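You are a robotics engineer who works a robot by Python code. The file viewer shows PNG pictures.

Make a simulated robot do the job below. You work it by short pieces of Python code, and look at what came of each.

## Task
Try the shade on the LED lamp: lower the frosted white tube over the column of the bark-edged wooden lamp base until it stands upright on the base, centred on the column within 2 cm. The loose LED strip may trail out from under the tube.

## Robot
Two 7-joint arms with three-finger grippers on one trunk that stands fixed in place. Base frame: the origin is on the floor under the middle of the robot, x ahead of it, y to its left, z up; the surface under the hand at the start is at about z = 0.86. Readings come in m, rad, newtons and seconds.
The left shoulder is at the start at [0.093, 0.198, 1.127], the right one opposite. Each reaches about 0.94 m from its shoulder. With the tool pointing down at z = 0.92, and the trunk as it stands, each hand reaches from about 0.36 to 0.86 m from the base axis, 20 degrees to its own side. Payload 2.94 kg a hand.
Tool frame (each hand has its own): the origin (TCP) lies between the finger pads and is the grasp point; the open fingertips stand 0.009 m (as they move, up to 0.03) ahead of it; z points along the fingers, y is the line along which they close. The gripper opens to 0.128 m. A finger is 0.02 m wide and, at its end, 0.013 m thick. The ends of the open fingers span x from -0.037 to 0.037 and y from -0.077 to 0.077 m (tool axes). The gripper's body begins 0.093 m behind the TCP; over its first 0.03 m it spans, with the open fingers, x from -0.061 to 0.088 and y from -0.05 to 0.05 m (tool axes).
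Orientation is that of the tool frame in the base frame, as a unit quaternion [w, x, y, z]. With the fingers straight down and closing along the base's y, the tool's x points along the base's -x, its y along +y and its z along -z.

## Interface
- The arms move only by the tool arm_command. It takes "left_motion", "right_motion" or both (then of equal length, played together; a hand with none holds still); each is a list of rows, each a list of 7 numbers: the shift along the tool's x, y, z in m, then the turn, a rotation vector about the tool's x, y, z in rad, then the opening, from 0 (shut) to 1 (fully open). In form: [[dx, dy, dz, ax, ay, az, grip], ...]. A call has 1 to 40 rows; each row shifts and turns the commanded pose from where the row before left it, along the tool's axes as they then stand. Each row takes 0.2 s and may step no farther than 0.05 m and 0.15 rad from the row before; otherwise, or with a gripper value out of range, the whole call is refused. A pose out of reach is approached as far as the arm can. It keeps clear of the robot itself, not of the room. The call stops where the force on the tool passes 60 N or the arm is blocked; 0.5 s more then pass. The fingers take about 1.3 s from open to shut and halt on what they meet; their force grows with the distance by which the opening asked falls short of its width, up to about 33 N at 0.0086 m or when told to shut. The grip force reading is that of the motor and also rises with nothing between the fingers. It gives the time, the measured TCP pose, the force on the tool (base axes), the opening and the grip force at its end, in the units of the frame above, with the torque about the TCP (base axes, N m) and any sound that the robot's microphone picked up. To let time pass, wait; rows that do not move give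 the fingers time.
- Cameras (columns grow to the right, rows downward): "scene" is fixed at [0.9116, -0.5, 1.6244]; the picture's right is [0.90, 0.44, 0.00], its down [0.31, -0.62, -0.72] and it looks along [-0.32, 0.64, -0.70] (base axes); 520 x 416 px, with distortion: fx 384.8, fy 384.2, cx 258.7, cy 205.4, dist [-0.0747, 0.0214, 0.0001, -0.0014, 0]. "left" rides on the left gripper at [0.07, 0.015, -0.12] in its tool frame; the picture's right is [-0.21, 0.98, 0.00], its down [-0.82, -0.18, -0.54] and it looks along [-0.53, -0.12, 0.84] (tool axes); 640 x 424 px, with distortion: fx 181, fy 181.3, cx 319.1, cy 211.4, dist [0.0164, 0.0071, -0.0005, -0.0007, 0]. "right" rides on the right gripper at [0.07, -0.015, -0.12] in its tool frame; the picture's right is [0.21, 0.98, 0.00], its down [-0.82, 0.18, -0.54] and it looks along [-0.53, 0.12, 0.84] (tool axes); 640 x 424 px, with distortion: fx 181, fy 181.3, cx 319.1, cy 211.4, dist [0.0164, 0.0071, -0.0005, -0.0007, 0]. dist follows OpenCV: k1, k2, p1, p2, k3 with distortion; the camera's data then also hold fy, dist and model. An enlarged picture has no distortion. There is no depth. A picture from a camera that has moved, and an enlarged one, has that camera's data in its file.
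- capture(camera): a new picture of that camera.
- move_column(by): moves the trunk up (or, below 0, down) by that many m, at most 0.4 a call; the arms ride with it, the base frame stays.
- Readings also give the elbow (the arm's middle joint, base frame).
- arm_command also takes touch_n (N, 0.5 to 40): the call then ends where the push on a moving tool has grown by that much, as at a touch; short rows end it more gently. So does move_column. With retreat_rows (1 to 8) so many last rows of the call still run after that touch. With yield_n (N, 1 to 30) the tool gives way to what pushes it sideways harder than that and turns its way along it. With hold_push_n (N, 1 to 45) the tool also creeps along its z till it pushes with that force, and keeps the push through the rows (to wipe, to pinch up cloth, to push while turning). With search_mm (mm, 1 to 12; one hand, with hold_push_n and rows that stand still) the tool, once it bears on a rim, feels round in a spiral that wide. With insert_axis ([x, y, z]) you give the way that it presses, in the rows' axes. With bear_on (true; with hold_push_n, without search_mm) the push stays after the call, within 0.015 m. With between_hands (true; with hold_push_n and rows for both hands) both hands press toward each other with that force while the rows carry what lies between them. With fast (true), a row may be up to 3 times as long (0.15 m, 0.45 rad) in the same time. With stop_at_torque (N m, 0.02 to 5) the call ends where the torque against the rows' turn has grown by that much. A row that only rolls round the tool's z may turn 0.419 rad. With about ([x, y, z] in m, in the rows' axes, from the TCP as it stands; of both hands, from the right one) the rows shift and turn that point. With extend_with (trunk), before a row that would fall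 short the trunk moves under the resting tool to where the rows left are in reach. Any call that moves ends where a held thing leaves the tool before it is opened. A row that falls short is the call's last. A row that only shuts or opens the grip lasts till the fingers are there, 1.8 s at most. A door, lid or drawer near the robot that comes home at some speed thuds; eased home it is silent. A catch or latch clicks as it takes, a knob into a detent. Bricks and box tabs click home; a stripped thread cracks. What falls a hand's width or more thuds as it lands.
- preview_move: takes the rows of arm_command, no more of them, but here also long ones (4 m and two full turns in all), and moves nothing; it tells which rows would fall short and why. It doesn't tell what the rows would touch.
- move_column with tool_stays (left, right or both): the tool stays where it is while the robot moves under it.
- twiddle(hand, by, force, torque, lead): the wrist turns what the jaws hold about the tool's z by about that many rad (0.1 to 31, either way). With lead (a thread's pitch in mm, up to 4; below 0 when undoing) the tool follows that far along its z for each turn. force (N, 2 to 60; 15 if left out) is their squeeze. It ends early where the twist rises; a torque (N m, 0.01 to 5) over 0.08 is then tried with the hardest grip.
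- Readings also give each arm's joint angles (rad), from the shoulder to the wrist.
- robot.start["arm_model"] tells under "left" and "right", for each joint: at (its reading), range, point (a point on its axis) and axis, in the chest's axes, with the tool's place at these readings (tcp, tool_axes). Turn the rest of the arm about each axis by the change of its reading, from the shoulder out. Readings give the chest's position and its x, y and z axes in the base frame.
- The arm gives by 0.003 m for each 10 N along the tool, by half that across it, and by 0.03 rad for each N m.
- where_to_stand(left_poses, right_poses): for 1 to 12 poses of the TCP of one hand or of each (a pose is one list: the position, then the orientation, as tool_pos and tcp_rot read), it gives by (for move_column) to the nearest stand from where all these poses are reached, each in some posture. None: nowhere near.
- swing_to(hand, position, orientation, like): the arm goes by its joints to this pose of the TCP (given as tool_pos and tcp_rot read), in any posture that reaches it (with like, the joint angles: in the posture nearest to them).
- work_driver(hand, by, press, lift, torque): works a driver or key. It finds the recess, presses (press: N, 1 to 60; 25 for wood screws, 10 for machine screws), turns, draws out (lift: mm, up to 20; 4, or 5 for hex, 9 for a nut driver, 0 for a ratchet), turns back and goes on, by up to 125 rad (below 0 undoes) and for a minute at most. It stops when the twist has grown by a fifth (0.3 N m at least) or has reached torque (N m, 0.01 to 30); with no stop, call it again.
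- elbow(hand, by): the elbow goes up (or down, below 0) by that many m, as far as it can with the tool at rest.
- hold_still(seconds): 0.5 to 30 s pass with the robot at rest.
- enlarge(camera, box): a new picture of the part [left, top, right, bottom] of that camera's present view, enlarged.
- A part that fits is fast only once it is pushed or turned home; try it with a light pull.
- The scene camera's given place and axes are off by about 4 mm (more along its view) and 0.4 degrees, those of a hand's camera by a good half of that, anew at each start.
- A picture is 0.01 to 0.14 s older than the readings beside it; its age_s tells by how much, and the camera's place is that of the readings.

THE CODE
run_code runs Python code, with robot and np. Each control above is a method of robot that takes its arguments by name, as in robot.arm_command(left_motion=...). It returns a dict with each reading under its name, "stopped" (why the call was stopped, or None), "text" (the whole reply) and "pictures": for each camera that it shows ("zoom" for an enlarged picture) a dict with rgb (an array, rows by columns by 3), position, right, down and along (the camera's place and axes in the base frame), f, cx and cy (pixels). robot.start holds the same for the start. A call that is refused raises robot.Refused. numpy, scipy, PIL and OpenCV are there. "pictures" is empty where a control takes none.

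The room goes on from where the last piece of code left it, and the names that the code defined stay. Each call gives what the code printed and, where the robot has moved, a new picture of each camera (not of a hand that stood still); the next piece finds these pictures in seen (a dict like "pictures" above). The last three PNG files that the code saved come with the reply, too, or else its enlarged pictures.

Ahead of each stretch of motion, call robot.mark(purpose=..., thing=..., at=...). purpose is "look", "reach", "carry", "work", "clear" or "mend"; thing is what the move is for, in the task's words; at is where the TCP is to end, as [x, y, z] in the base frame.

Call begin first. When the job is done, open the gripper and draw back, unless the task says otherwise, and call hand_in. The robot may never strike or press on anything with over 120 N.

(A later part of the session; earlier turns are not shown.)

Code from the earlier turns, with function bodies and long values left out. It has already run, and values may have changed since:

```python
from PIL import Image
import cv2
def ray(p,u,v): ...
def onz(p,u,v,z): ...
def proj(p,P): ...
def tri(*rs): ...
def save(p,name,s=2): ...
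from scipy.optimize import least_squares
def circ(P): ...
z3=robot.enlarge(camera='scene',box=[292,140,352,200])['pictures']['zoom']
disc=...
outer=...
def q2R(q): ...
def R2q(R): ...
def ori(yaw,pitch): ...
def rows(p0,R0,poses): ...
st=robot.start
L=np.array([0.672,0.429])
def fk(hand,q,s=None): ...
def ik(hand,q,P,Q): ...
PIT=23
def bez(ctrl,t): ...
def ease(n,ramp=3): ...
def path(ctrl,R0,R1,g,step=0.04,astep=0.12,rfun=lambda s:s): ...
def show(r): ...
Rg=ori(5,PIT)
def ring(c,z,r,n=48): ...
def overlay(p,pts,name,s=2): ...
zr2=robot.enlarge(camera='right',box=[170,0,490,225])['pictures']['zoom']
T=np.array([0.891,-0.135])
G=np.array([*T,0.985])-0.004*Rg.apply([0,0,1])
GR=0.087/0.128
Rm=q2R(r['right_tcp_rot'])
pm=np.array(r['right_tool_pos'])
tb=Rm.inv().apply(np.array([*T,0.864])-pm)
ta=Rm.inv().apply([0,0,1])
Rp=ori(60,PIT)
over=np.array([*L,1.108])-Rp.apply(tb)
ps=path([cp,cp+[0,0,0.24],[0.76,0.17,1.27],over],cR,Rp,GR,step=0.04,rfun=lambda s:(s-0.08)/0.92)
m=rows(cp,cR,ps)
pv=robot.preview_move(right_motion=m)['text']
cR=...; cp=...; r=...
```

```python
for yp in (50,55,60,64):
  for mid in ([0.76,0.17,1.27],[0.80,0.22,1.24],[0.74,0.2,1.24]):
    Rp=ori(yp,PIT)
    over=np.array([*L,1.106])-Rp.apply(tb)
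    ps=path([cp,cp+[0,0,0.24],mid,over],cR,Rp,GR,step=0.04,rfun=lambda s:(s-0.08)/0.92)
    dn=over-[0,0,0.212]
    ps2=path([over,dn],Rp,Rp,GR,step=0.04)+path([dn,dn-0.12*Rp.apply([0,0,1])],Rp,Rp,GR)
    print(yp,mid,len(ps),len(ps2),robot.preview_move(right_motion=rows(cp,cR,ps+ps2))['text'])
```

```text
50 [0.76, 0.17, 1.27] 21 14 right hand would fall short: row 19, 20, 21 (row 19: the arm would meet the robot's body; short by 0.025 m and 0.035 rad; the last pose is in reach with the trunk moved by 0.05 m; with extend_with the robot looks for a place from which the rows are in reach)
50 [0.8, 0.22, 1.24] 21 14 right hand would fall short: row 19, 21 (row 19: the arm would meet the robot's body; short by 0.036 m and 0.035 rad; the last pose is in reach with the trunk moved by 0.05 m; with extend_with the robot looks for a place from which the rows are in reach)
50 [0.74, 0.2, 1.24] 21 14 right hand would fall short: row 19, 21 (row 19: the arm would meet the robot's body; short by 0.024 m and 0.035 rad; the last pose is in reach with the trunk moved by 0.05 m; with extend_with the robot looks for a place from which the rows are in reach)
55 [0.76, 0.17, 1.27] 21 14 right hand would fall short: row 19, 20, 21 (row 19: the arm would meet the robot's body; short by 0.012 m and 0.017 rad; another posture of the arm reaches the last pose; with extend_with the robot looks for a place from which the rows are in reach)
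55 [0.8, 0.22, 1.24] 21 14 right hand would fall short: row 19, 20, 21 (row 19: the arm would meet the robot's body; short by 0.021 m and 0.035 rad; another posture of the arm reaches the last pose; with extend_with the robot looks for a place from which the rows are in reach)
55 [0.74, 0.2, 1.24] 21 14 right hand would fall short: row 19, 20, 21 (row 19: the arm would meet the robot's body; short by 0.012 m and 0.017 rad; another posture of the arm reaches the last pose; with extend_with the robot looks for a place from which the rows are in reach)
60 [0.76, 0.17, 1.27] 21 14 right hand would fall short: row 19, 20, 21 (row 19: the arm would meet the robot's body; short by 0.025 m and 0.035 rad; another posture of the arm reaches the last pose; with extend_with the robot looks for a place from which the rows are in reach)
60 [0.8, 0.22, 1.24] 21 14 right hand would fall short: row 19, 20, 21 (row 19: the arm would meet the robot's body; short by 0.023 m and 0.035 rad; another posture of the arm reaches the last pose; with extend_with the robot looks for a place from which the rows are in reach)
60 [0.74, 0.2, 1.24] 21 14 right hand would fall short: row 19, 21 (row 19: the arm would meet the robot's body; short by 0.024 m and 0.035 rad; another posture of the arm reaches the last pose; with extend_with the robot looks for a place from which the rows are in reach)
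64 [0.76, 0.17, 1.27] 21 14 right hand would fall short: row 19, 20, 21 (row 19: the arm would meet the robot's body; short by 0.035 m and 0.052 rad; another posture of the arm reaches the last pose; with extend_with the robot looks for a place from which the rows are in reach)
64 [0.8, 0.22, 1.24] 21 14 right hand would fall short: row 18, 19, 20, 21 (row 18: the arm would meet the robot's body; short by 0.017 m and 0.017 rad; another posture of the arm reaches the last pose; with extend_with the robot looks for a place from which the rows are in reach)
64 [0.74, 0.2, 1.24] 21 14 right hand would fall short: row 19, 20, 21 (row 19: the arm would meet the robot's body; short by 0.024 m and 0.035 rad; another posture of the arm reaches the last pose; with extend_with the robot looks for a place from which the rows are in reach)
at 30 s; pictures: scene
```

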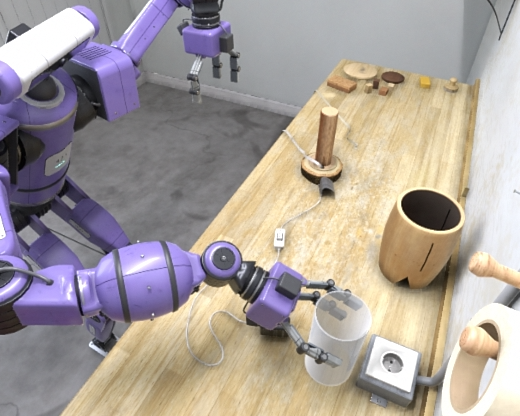

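```python
print(st['chest axes'],st['chest position'],st['trunk travel left (down, up)'])
print(r['chest axes'],r['chest position'],r['trunk travel left (down, up)'])
print(r['text'])
for yp in (50,55,60):
    Rp=ori(yp,PIT);over=np.array([*L,1.106])-Rp.apply(tb);dn=over-[0,0,0.212]
    print(yp,robot.where_to_stand(right_poses=[[*map(float,P),*R2q(Rp)] for P in (over,dn)])['text'])
    ps=path([cp,cp+[0,0,0.24],[0.74,0.2,1.24],over],cR,Rp,GR,step=0.04,rfun=lambda s:(s-0.08)/0.92)
    print('  ',robot.preview_move(right_motion=rows(cp,cR,ps))['text'])
    print('  long',robot.preview_move(right_motion=rows(cp,cR,[(cp+[0,0,0.12],cR,GR),(over,Rp,GR)]))['text'])
    print('  fine',robot.preview_move(right_motion=rows(cp,cR,path([cp,cp+[0,0,0.24],[0.74,0.2,1.24],over],cR,Rp,GR,step=0.022,rfun=lambda s:(s-0.08)/0.92)))['text'])
```

```text
[[0.8462, 0.0, -0.5328], [0.0, 1.0, 0.0], [0.5328, 0.0, 0.8462]] [0.0665, 0.0004, 1.1404] [-0.347, 0.2]
[[0.8475, 0.0, -0.5309], [0.0, 1.0, 0.0], [0.5309, 0.0, 0.8475]] [0.0647, 0.0007, 1.1438] [-0.347, 0.2]
clock: 24.1
left_tool_pos: [0.4098, 0.2656, 1.1638]
left_tcp_rot: [0.0, 0.0, 1.0, 0.001]
left_ft_force: [0.8, -0.3, 0.5]
left_mean force: [-0.01, 0.06, 0.15]
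left_moment: [0.04, -0.01, -0.03]
left_width: 0.128
left_finger_force: 0.1
left_joint angles: [0.543, 2.152, 0.564, 2.03, 2.283, -1.73, 0.84]
left_elbow: [0.1727, 0.4945, 1.3265]
right_tool_pos: [0.889, -0.1346, 0.9872]
right_tcp_rot: [0.551, -0.036, 0.834, 0.024]
right_ft_force: [-0.2, -1.0, -0.1]
right_mean force: [-0.15, -0.08, -0.19]
right_moment: [0.0, 0.01, 0.02]
right_width: 0.0952
right_finger_force: 31.9
right_joint angles: [1.857, 1.054, -1.325, 1.471, -2.723, 0.766, -1.796]
right_elbow: [0.4242, -0.3802, 1.1283]
right joints allow a turn about the tool's z of: [5.585, -0.698]
trunk travel left (down, up): [-0.347, 0.2]
chest position: [0.0647, 0.0007, 1.1438]
chest axes: [[0.8475, 0.0, -0.5309], [0.0, 1.0, 0.0], [0.5309, 0.0, 0.8475]]
50 by: 0.1
   right hand would fall short: row 19, 21 (row 19: the arm would meet the robot's body; short by 0.024 m and 0.035 rad; the last pose is in reach with the trunk moved by 0.05 m; with extend_with the robot looks for a place from which the rows are in reach)
  long right hand would fall short: row 2 (row 2: the arm would meet the robot's body; short by 0.059 m and 0.07 rad; the last pose is in reach with the trunk moved by 0.05 m; with extend_with the robot looks for a place from which the rows are in reach)
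  fine right hand would fall short: row 33, 34, 35 (row 33: the arm would meet the robot's body; short by 0.009 m and 0.017 rad; the last pose is in reach with the trunk moved by 0.05 m; with extend_with the robot looks for a place from which the rows are in reach)
55 by: 0.1
   right hand would fall short: row 19, 20, 21 (row 19: the arm would meet the robot's body; short by 0.012 m and 0.017 rad; the last pose is in reach with the trunk moved by 0.05 m; with extend_with the robot looks for a place from which the rows are in reach)
  long right hand would fall short: row 2 (row 2: the arm would meet the robot's body; short by 0.069 m and 0.105 rad; the last pose is in reach with the trunk moved by 0.05 m; with extend_with the robot looks for a place from which the rows are in reach)
  fine right hand would fall short: row 33, 35, 36 (row 33: the arm would meet the robot's body; short by 0.009 m and 0.017 rad; the last pose is in reach with the trunk moved by 0.05 m; with extend_with the robot looks for a place from which the rows are in reach)
60 by: 0.1
   right hand would fall short: row 19, 21 (row 19: the arm would meet the robot's body; short by 0.024 m and 0.035 rad; the last pose is in reach with the trunk moved by 0.1 m; with extend_with the robot looks for a place from which the rows are in reach)
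  long right hand would fall short: row 2 (row 2: the arm would meet the robot's body; short by 0.057 m and 0.087 rad; the last pose is in reach with the trunk moved by 0.1 m; with extend_with the robot looks for a place from which the rows are in reach)
  fine right hand would fall short: row 33, 34, 35 (row 33: the arm would meet the robot's body; short by 0.009 m and 0.017 rad; the last pose is in reach with the trunk moved by 0.1 m; with extend_with the robot looks for a place from which the rows are in reach)
at 34 s; pictures: scene
```

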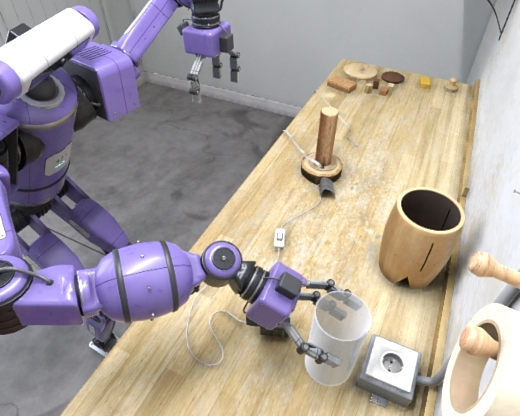

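```python
Rp=ori(57,PIT);over=np.array([*L,1.106])-Rp.apply(tb)
robot.mark(purpose='carry',thing='frosted white tube',at=over.tolist())
r=robot.move_column(by=0.1);show(r);print(r['left_tool_pos'],r['chest axes'])
cp=np.array(r['right_tool_pos']);cR=q2R(r['right_tcp_rot'])
ps=path([cp,cp+[-0.02,0.03,0.13],[0.75,0.2,1.245],over],cR,Rp,GR,step=0.04)
dn=over-[0,0,0.212]
ps2=path([over,dn],Rp,Rp,GR,step=0.04)+path([dn,dn-0.12*Rp.apply([0,0,1])],Rp,Rp,GR)
pv=robot.preview_move(right_motion=rows(cp,cR,ps+ps2))['text'];print(len(ps),pv)
if pv.startswith('every') and r['stopped'] is None and r['right_width']>0.092:
    r=robot.arm_command(right_motion=rows(cp,cR,ps));show(r);cp,cR=over,Rp
```

```text
stopped None
right_tool_pos [0.8881, -0.1346, 1.0859]
right_tcp_rot [0.55, -0.037, 0.834, 0.024]
right_ft_force [0.0, -0.7, -1.6]
right_moment [0.02, 0.05, -0.02]
right_width 0.0952
right_finger_force 32.1
right_joint angles [1.677, 0.953, -1.199, 1.37, -2.697, 0.749, -1.927]
right_elbow [0.4106, -0.369, 1.2043]
chest position [0.0462, 0.0008, 1.2392]
[0.4114, 0.2654, 1.2624] [[0.9078, 0.0, -0.4194], [0.0, 1.0, 0.0], [0.4194, 0.0, 0.9078]]
19 every row is in reach
stopped None
right_tool_pos [0.6694, 0.4277, 1.2308]
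right_tcp_rot [0.486, -0.399, 0.733, 0.261]
right_ft_force [-0.9, 0.3, -2.6]
right_moment [0.0, -0.05, -0.01]
right_width 0.0952
right_finger_force 32.3
right_joint angles [2.065, 0.183, -1.084, 1.077, -2.162, 0.677, -2.609]
right_elbow [0.4377, -0.0667, 1.2599]
right joints allow a turn about the tool's z of [3.142, 0.0]
chest position [0.0447, -0.0008, 1.2393]
at 41 s; pictures: scene, right, left
```

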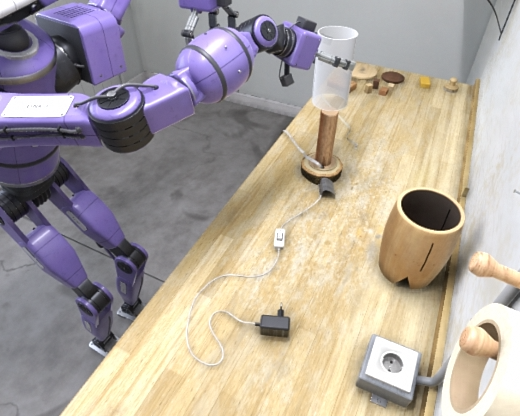

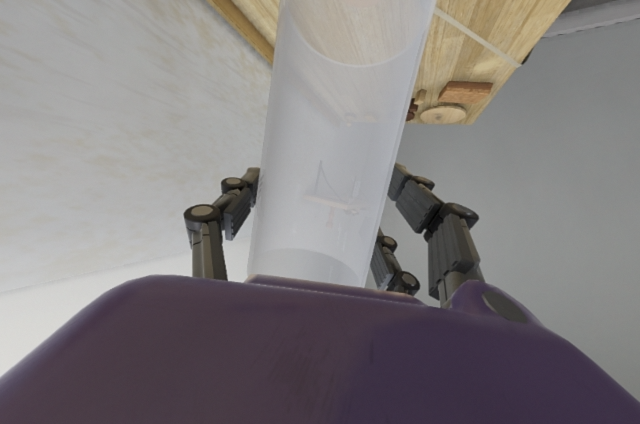

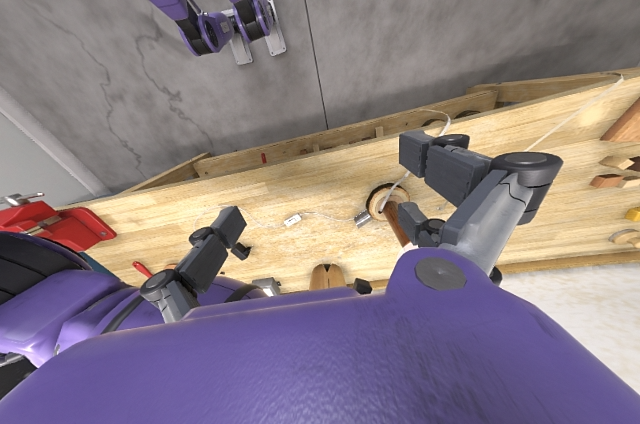

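```python
def tube_now(r):
    Rm=q2R(r['right_tcp_rot']);pm=np.array(r['right_tool_pos']);return pm+Rm.apply(tb),Rm.apply(ta)
b,a=tube_now(r);print(b,a)
zs=robot.enlarge(camera='scene',box=[270,15,400,195])['pictures']['zoom']
zl3=robot.enlarge(camera='left',box=[345,170,450,260])['pictures']['zoom']
mod=[ring(b,b[2],0.0475),ring(b+0.18*a,b[2]+0.18,0.0475),ring(L,0.90,0.043),ring(L,0.90,0.025),ring(L,1.08,0.025)]
overlay(zs,mod,'a.png',3);overlay(zl3,mod,'b.png')
```

```text
[0.672 0.429 1.108] [-0.005  0.003  1.   ]
at 43 s; pictures: a.png, b.png
```

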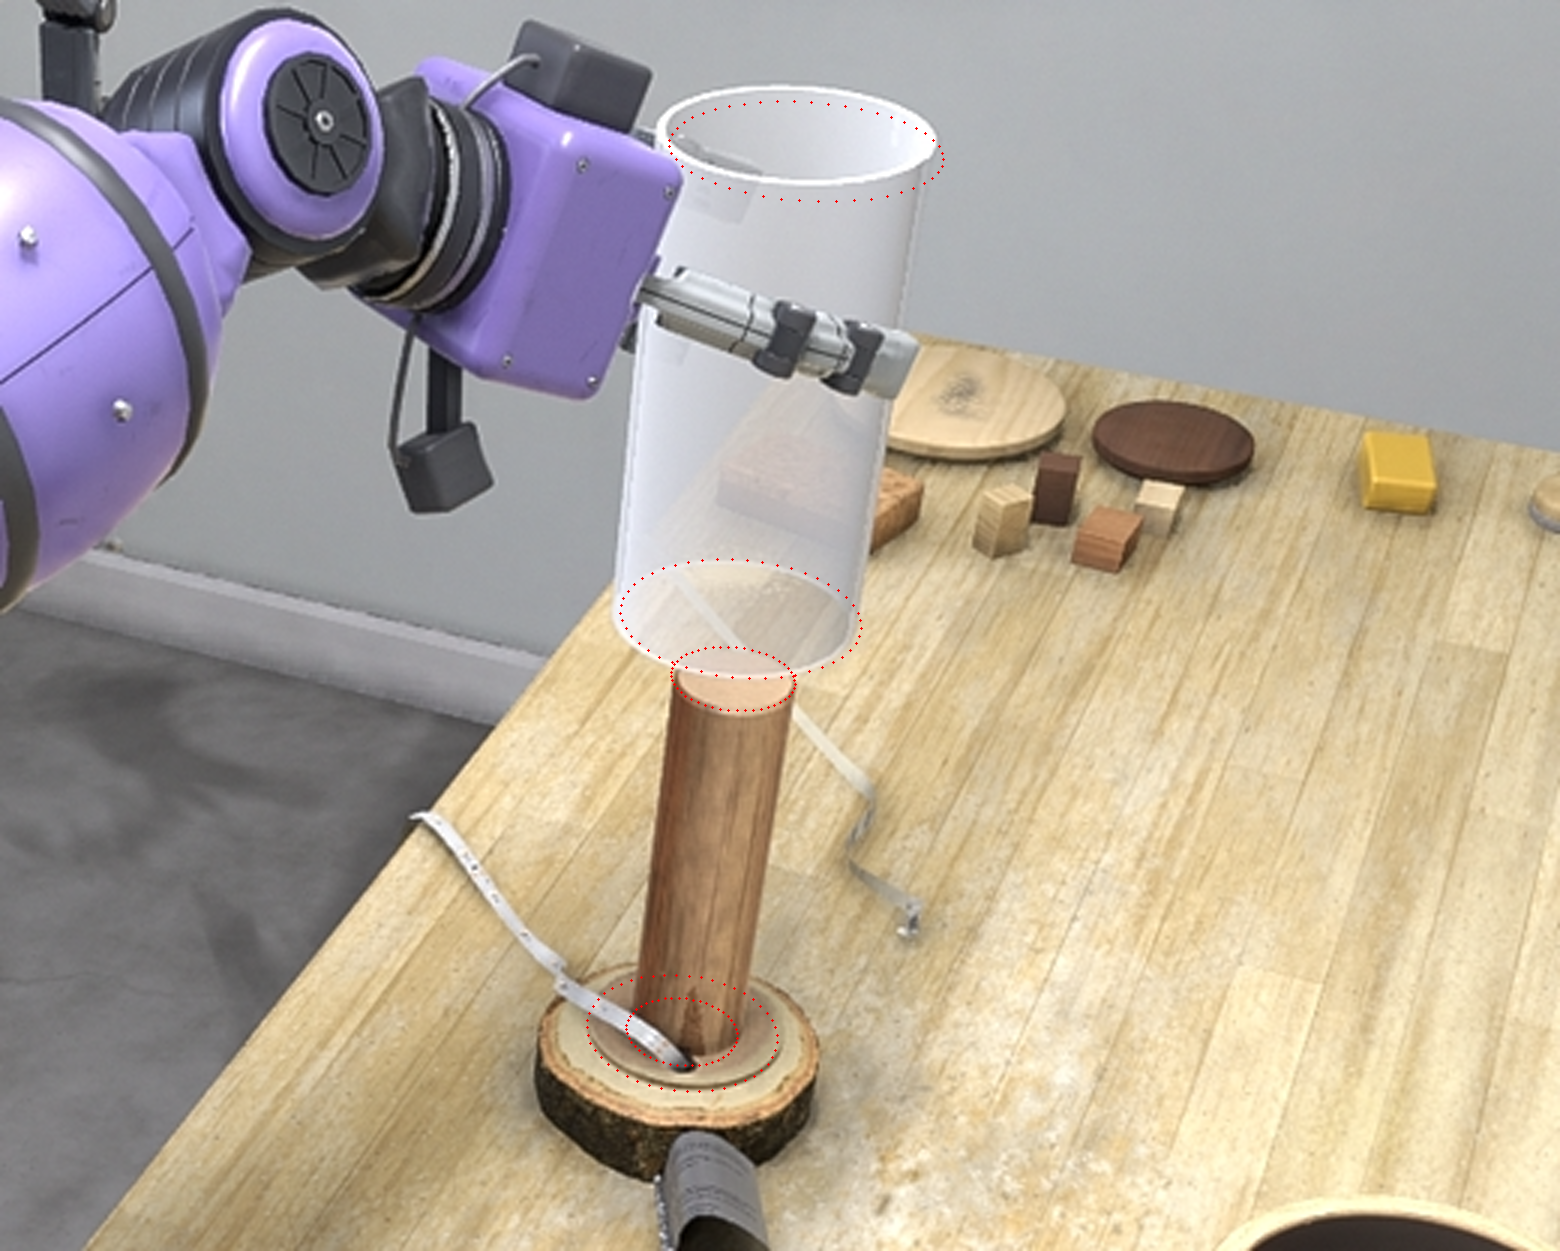

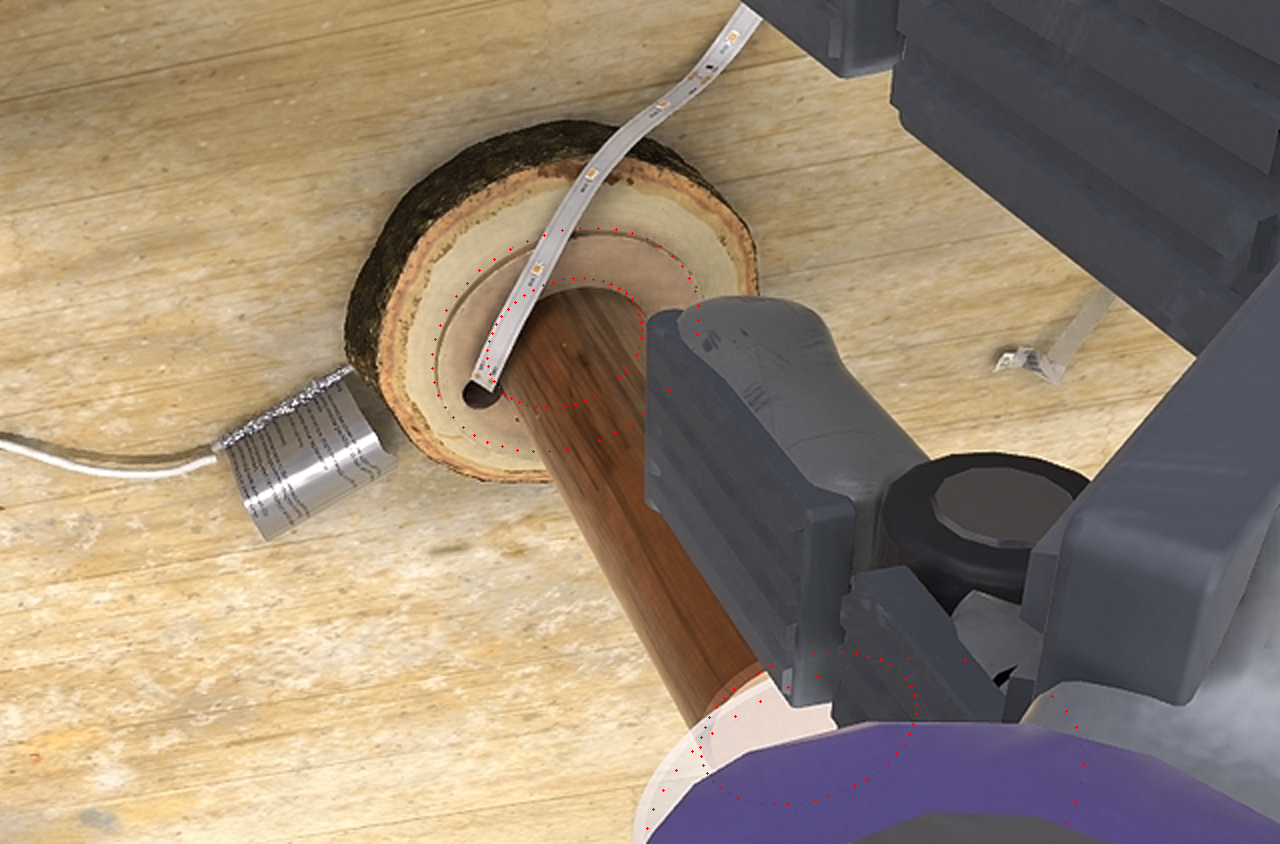

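```python
low=cp+np.array([0.003,0.002,-0.183])
robot.mark(purpose='carry',thing='frosted white tube',at=(low-[0,0,0.028]).tolist())
m=rows(cp,cR,path([cp,cp+[0.003,0.002,-0.03],low],cR,cR,GR,step=0.02))
r=robot.arm_command(right_motion=m);show(r);cp=low
b,a=tube_now(r);print(b,a)
zs=robot.enlarge(camera='scene',box=[285,130,360,195])['pictures']['zoom']
zl3=robot.enlarge(camera='left',box=[345,170,450,260])['pictures']['zoom']
mod=[ring(b,b[2],0.0475),ring(L,0.90,0.043)]
overlay(zs,mod,'a.png',2);overlay(zl3,mod,'b.png')
```

```text
stopped None
right_tool_pos [0.6747, 0.4302, 1.0458]
right_tcp_rot [0.486, -0.398, 0.732, 0.262]
right_ft_force [0.1, -0.2, -2.0]
right_moment [0.0, -0.02, 0.01]
right_width 0.0952
right_finger_force 32.3
right_joint angles [1.796, 0.087, -1.183, 1.0, -2.459, 0.466, -2.512]
right_elbow [0.4213, -0.0622, 1.1535]
right joints allow a turn about the tool's z of [2.443, -1.047]
chest position [0.0449, -0.0006, 1.2391]
[0.677 0.432 0.923] [-0.005 -0.     1.   ]
at 46 s; pictures: scene, right, a.png, b.png
```

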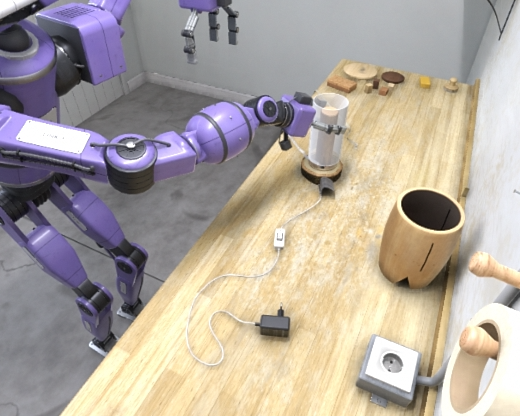

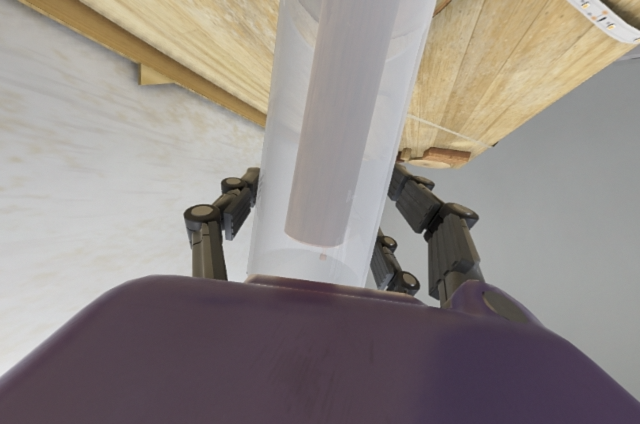

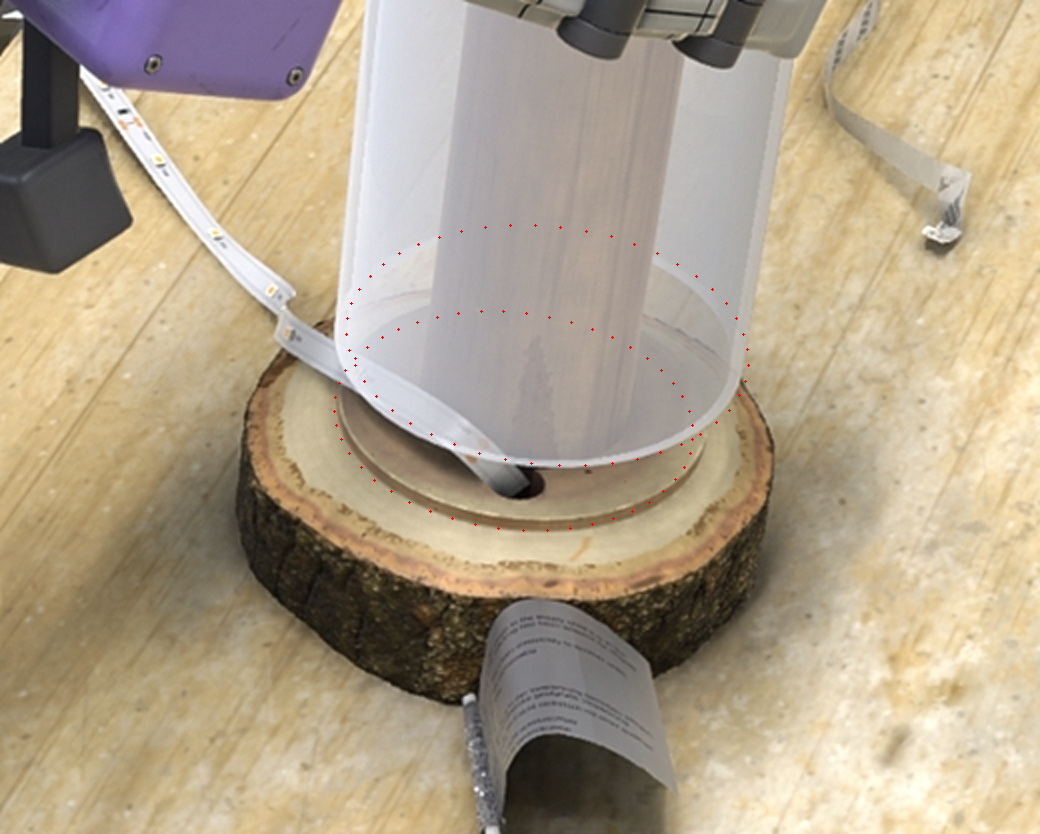

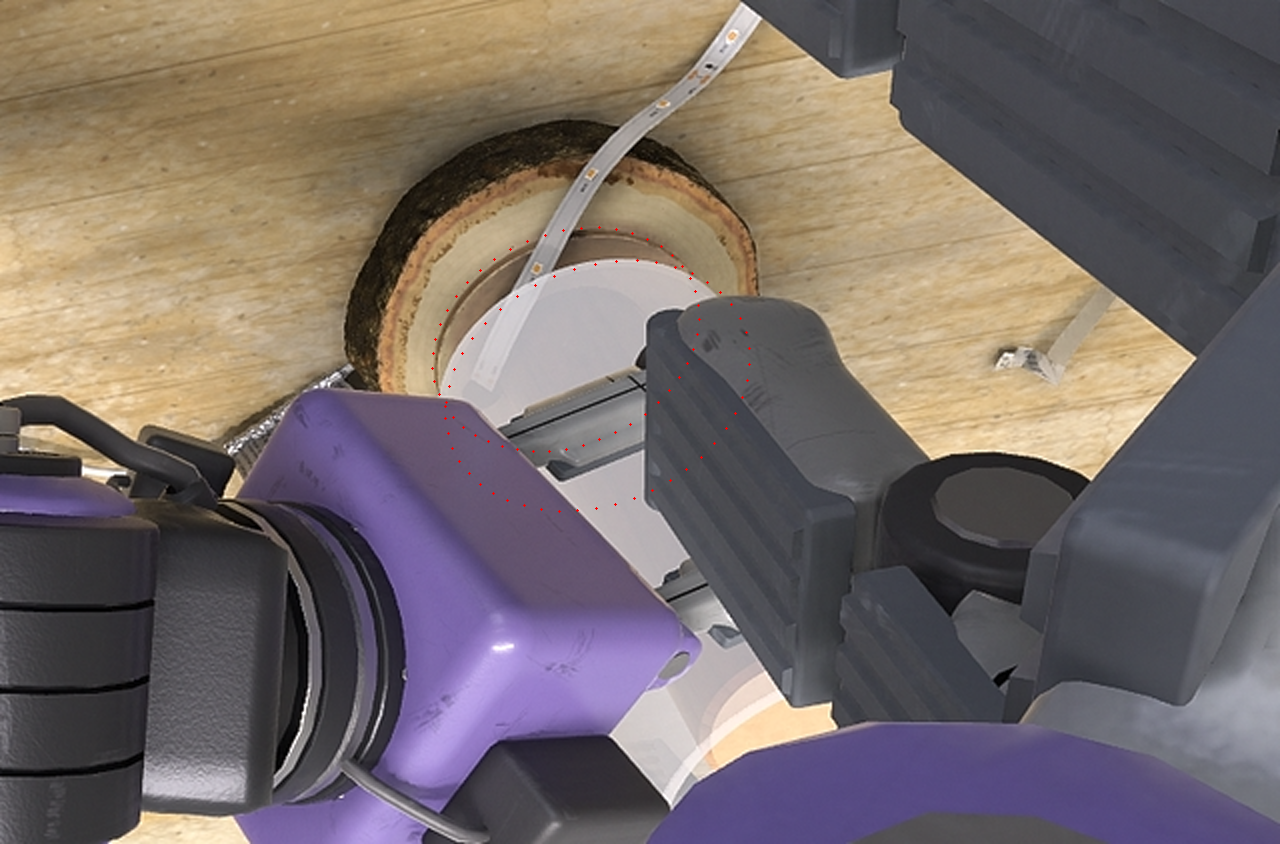

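```python
def fit3(obs,x0):
    def f(x):
        return np.concatenate([[np.linalg.norm(onz(p,u/2,v/2,x[2])[:2]-x[:2])-x[3] for u,v in pts] for p,pts in obs])
    s=least_squares(f,x0);return s.x.round(4).tolist(),np.abs(s.fun).max().round(4)
print('rim',fit3([(zs,[(334,330),(345,375),(385,418),(440,447),(500,463),(560,468),(630,459),(695,430),(735,390),(743,355),(690,272)]),(zl3,[(440,388),(455,348),(485,312),(520,285),(570,265),(620,258),(675,267),(715,292)])],[*L,0.92,0.047]))
print('disc',fit3([(z3,disc[:9]),(zl3,[(440,370),(452,320),(485,275),(520,252),(600,233),(650,243),(690,273),(450,408),(480,438),(530,452)])],[*L,0.90,0.043]))
print('outer',fit3([(z3,outer),(zl3,[(380,370),(388,300),(430,230),(500,180),(570,158),(660,168),(725,210),(757,270),(405,430),(470,478),(530,483)])],[*L,0.90,0.06]))
```

```text
rim ([0.6754, 0.4288, 0.924, 0.0482], np.float64(0.001))
disc ([0.673, 0.4308, 0.9018, 0.0431], np.float64(0.0018))
outer ([0.6712, 0.4309, 0.8927, 0.0626], np.float64(0.0033))
at 46 s; pictures: none, as the robot has not moved
```

```python
c1=cp+np.array([-0.002,0.0018,-0.008])
ps=[(cp+np.array([-0.001,0.0009,-0.004]),cR,GR),(c1,cR,GR)]+[(c1-[0,0,d],cR,GR) for d in (0.004,0.008,0.011,0.013,0.015,0.017,0.019,0.021,0.023,0.025)]
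robot.mark(purpose='carry',thing='frosted white tube',at=(c1-[0,0,0.02]).tolist())
r=robot.arm_command(right_motion=rows(cp,cR,ps),touch_n=4);show(r)
b,a=tube_now(r);print(b,a)
zs=robot.enlarge(camera='scene',box=[285,130,360,195])['pictures']['zoom']
zl3=robot.enlarge(camera='left',box=[345,170,450,260])['pictures']['zoom']
save(zs,'a.png');save(zl3,'b.png')
```

```text
stopped stopped in row 8 (right hand): the force on the tool changed by as much as was asked; the commanded pose now lies on the row's line, as far along as the tool got
right_tool_pos [0.6709, 0.4299, 1.0263]
right_tcp_rot [0.487, -0.397, 0.733, 0.262]
right_ft_force [-0.8, 0.5, -0.1]
right_moment [0.03, 0.08, 0.01]
right_width 0.0952
right_finger_force 32.5
right_joint angles [1.766, 0.072, -1.19, 0.984, -2.498, 0.445, -2.498]
right_elbow [0.4178, -0.0613, 1.1405]
right joints allow a turn about the tool's z of [2.443, -1.222]
chest position [0.0445, -0.0008, 1.2391]
[0.673 0.431 0.903] [-0.005 -0.002  1.   ]
at 49 s; pictures: scene, right, a.png, b.png
```

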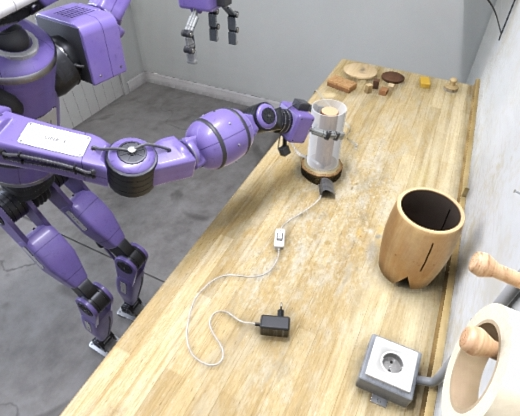

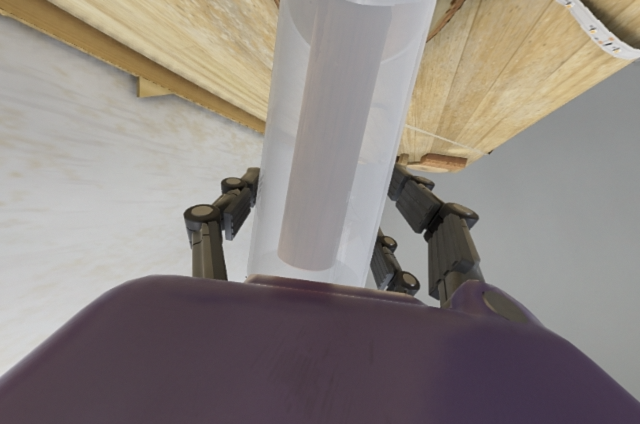

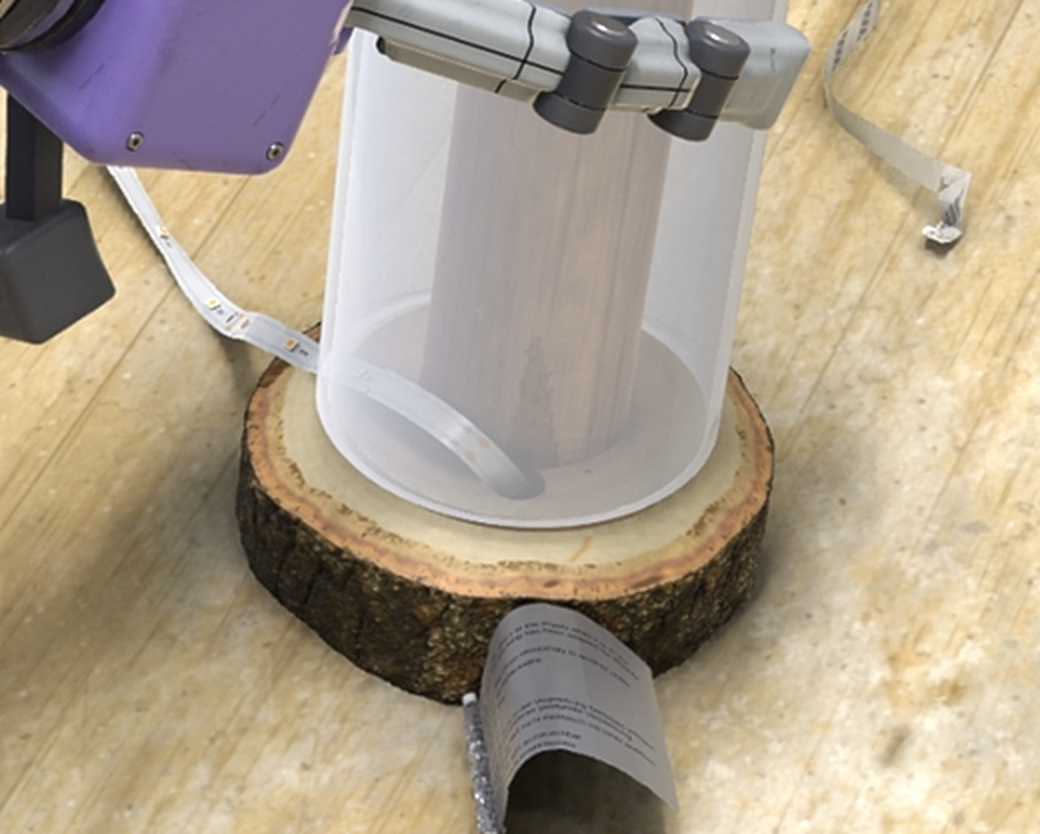

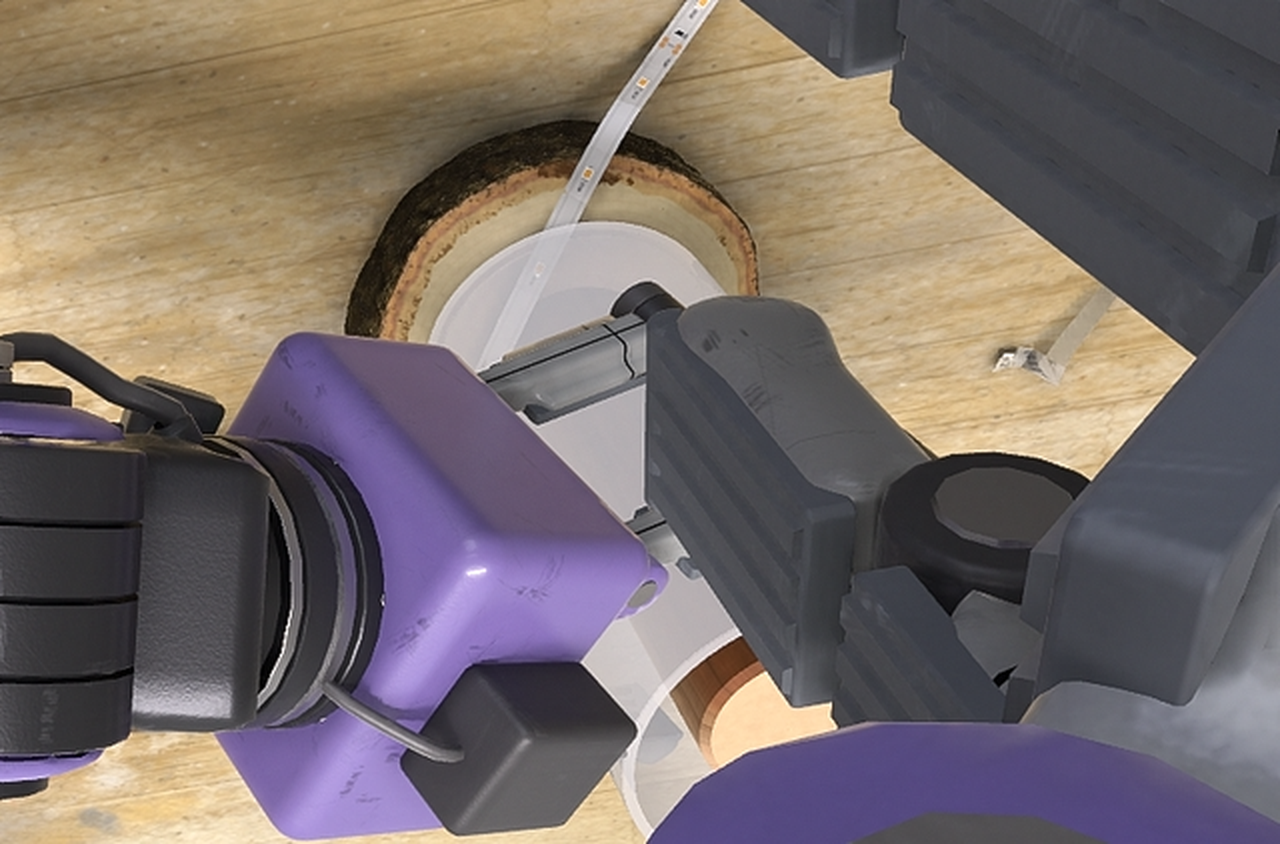

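```python
r=robot.hold_still(seconds=0.6);show(r)
print('rim',fit3([(zs,[(316,395),(328,438),(370,482),(430,513),(500,527),(560,527),(630,516),(685,485),(715,445),(721,415)]),(zl3,[(430,340),(447,300),(480,263),(520,238),(570,224),(620,222),(665,236),(700,262),(720,290)])],[*L,0.905,0.047]))
za=robot.enlarge(camera='scene',box=[298,150,346,188])['pictures']['zoom'];save(za,'a.png',3)
zb=robot.enlarge(camera='right',box=[250,0,480,150])['pictures']['zoom'];save(zb,'b.png')
```

```text
stopped None
right_tool_pos [0.671, 0.4299, 1.0263]
right_tcp_rot [0.487, -0.397, 0.733, 0.262]
right_ft_force [-0.8, 0.9, -0.3]
right_mean force [-0.59, 0.15, 0.03]
right_moment [0.06, 0.11, 0.02]
right_width 0.0952
right_finger_force 33.0
right_joint angles [1.766, 0.072, -1.19, 0.984, -2.496, 0.445, -2.498]
right_elbow [0.4178, -0.0613, 1.1405]
chest position [0.0446, -0.0008, 1.2391]
rim ([0.6726, 0.4297, 0.9039, 0.0481], np.float64(0.0013))
at 52 s; pictures: scene, a.png, b.png
```

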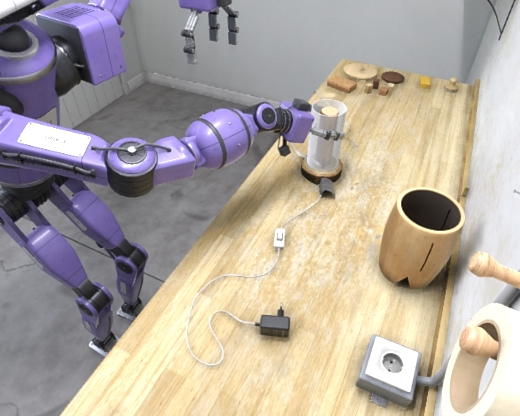

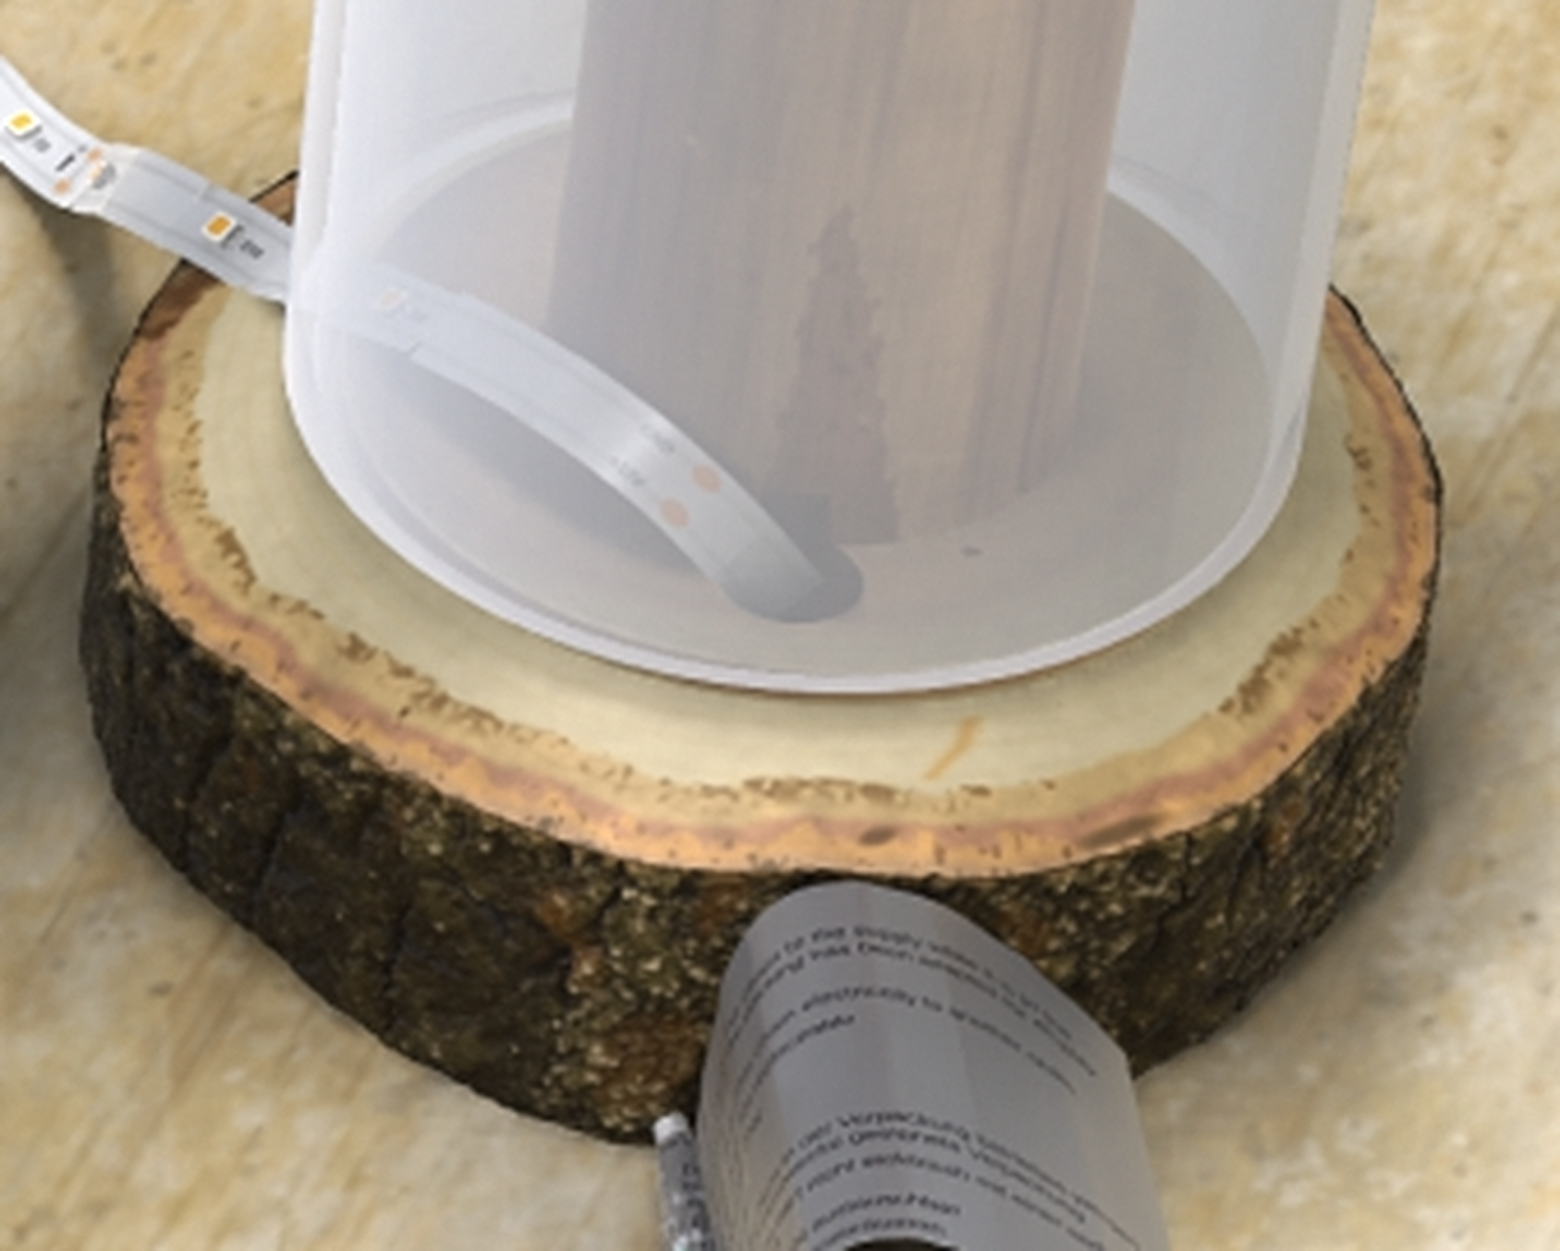

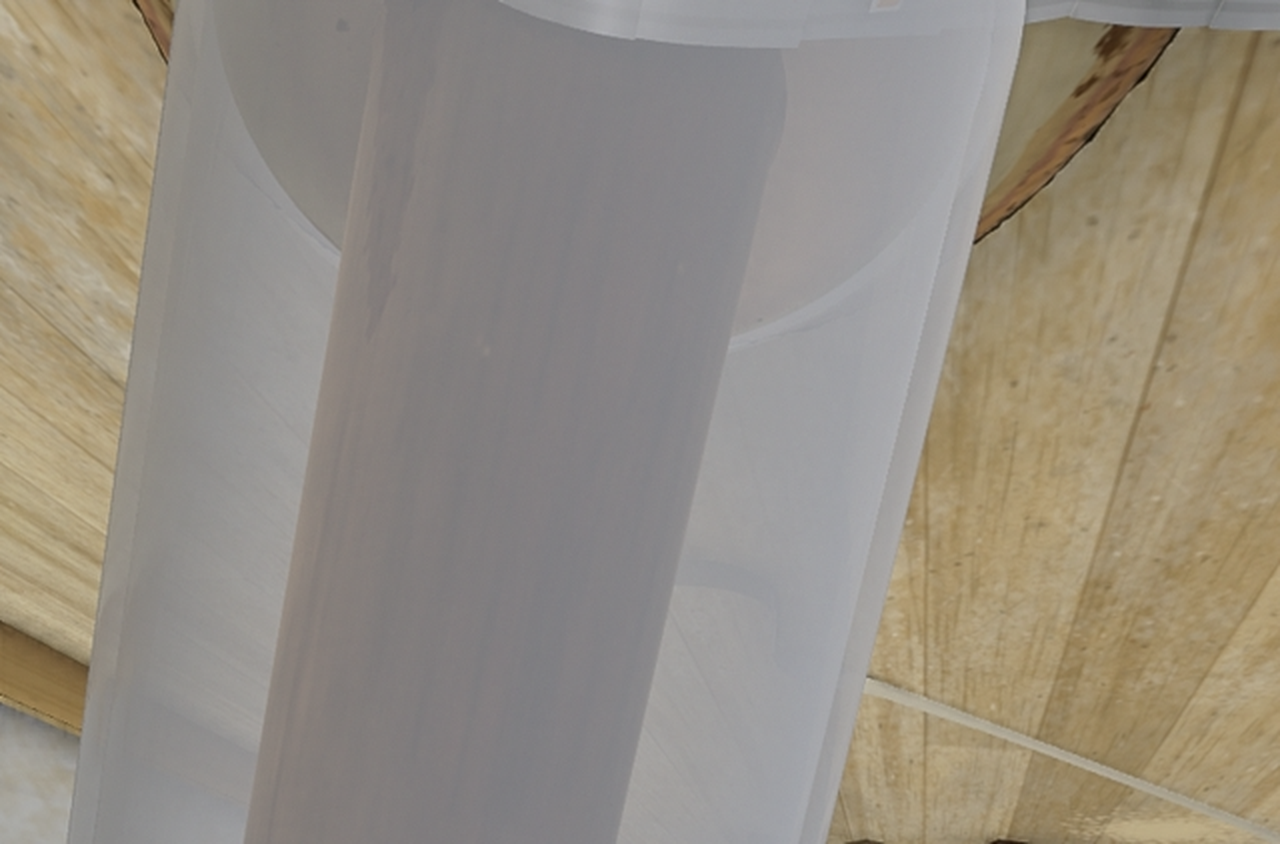

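```python
cp=np.array(r['right_tool_pos']);cR=q2R(r['right_tcp_rot'])
back=cp-0.14*cR.apply([0,0,1])
robot.mark(purpose='clear',thing='frosted white tube',at=back.tolist())
r=robot.arm_command(right_motion=[[0,0,0,0,0,0,g] for g in (0.73,0.77,0.83,1.0)]);show(r)
zs=robot.enlarge(camera='scene',box=[280,90,375,195])['pictures']['zoom'];save(zs,'a.png',3)
zl3=robot.enlarge(camera='left',box=[345,170,450,260])['pictures']['zoom'];save(zl3,'b.png')
```

```text
stopped None
right_tool_pos [0.6713, 0.4298, 1.0263]
right_tcp_rot [0.487, -0.396, 0.733, 0.262]
right_ft_force [0.3, -0.4, 0.2]
right_mean force [-0.25, -0.22, -0.01]
right_moment [-0.01, 0.0, -0.01]
right_width 0.1282
right_finger_force 0.0
right_joint angles [1.765, 0.072, -1.19, 0.983, -2.498, 0.442, -2.498]
right_elbow [0.4178, -0.0613, 1.1405]
right joints allow a turn about the tool's z of [2.443, -1.222]
chest position [0.0446, -0.0009, 1.2391]
at 55 s; pictures: scene, right, a.png, b.png
```

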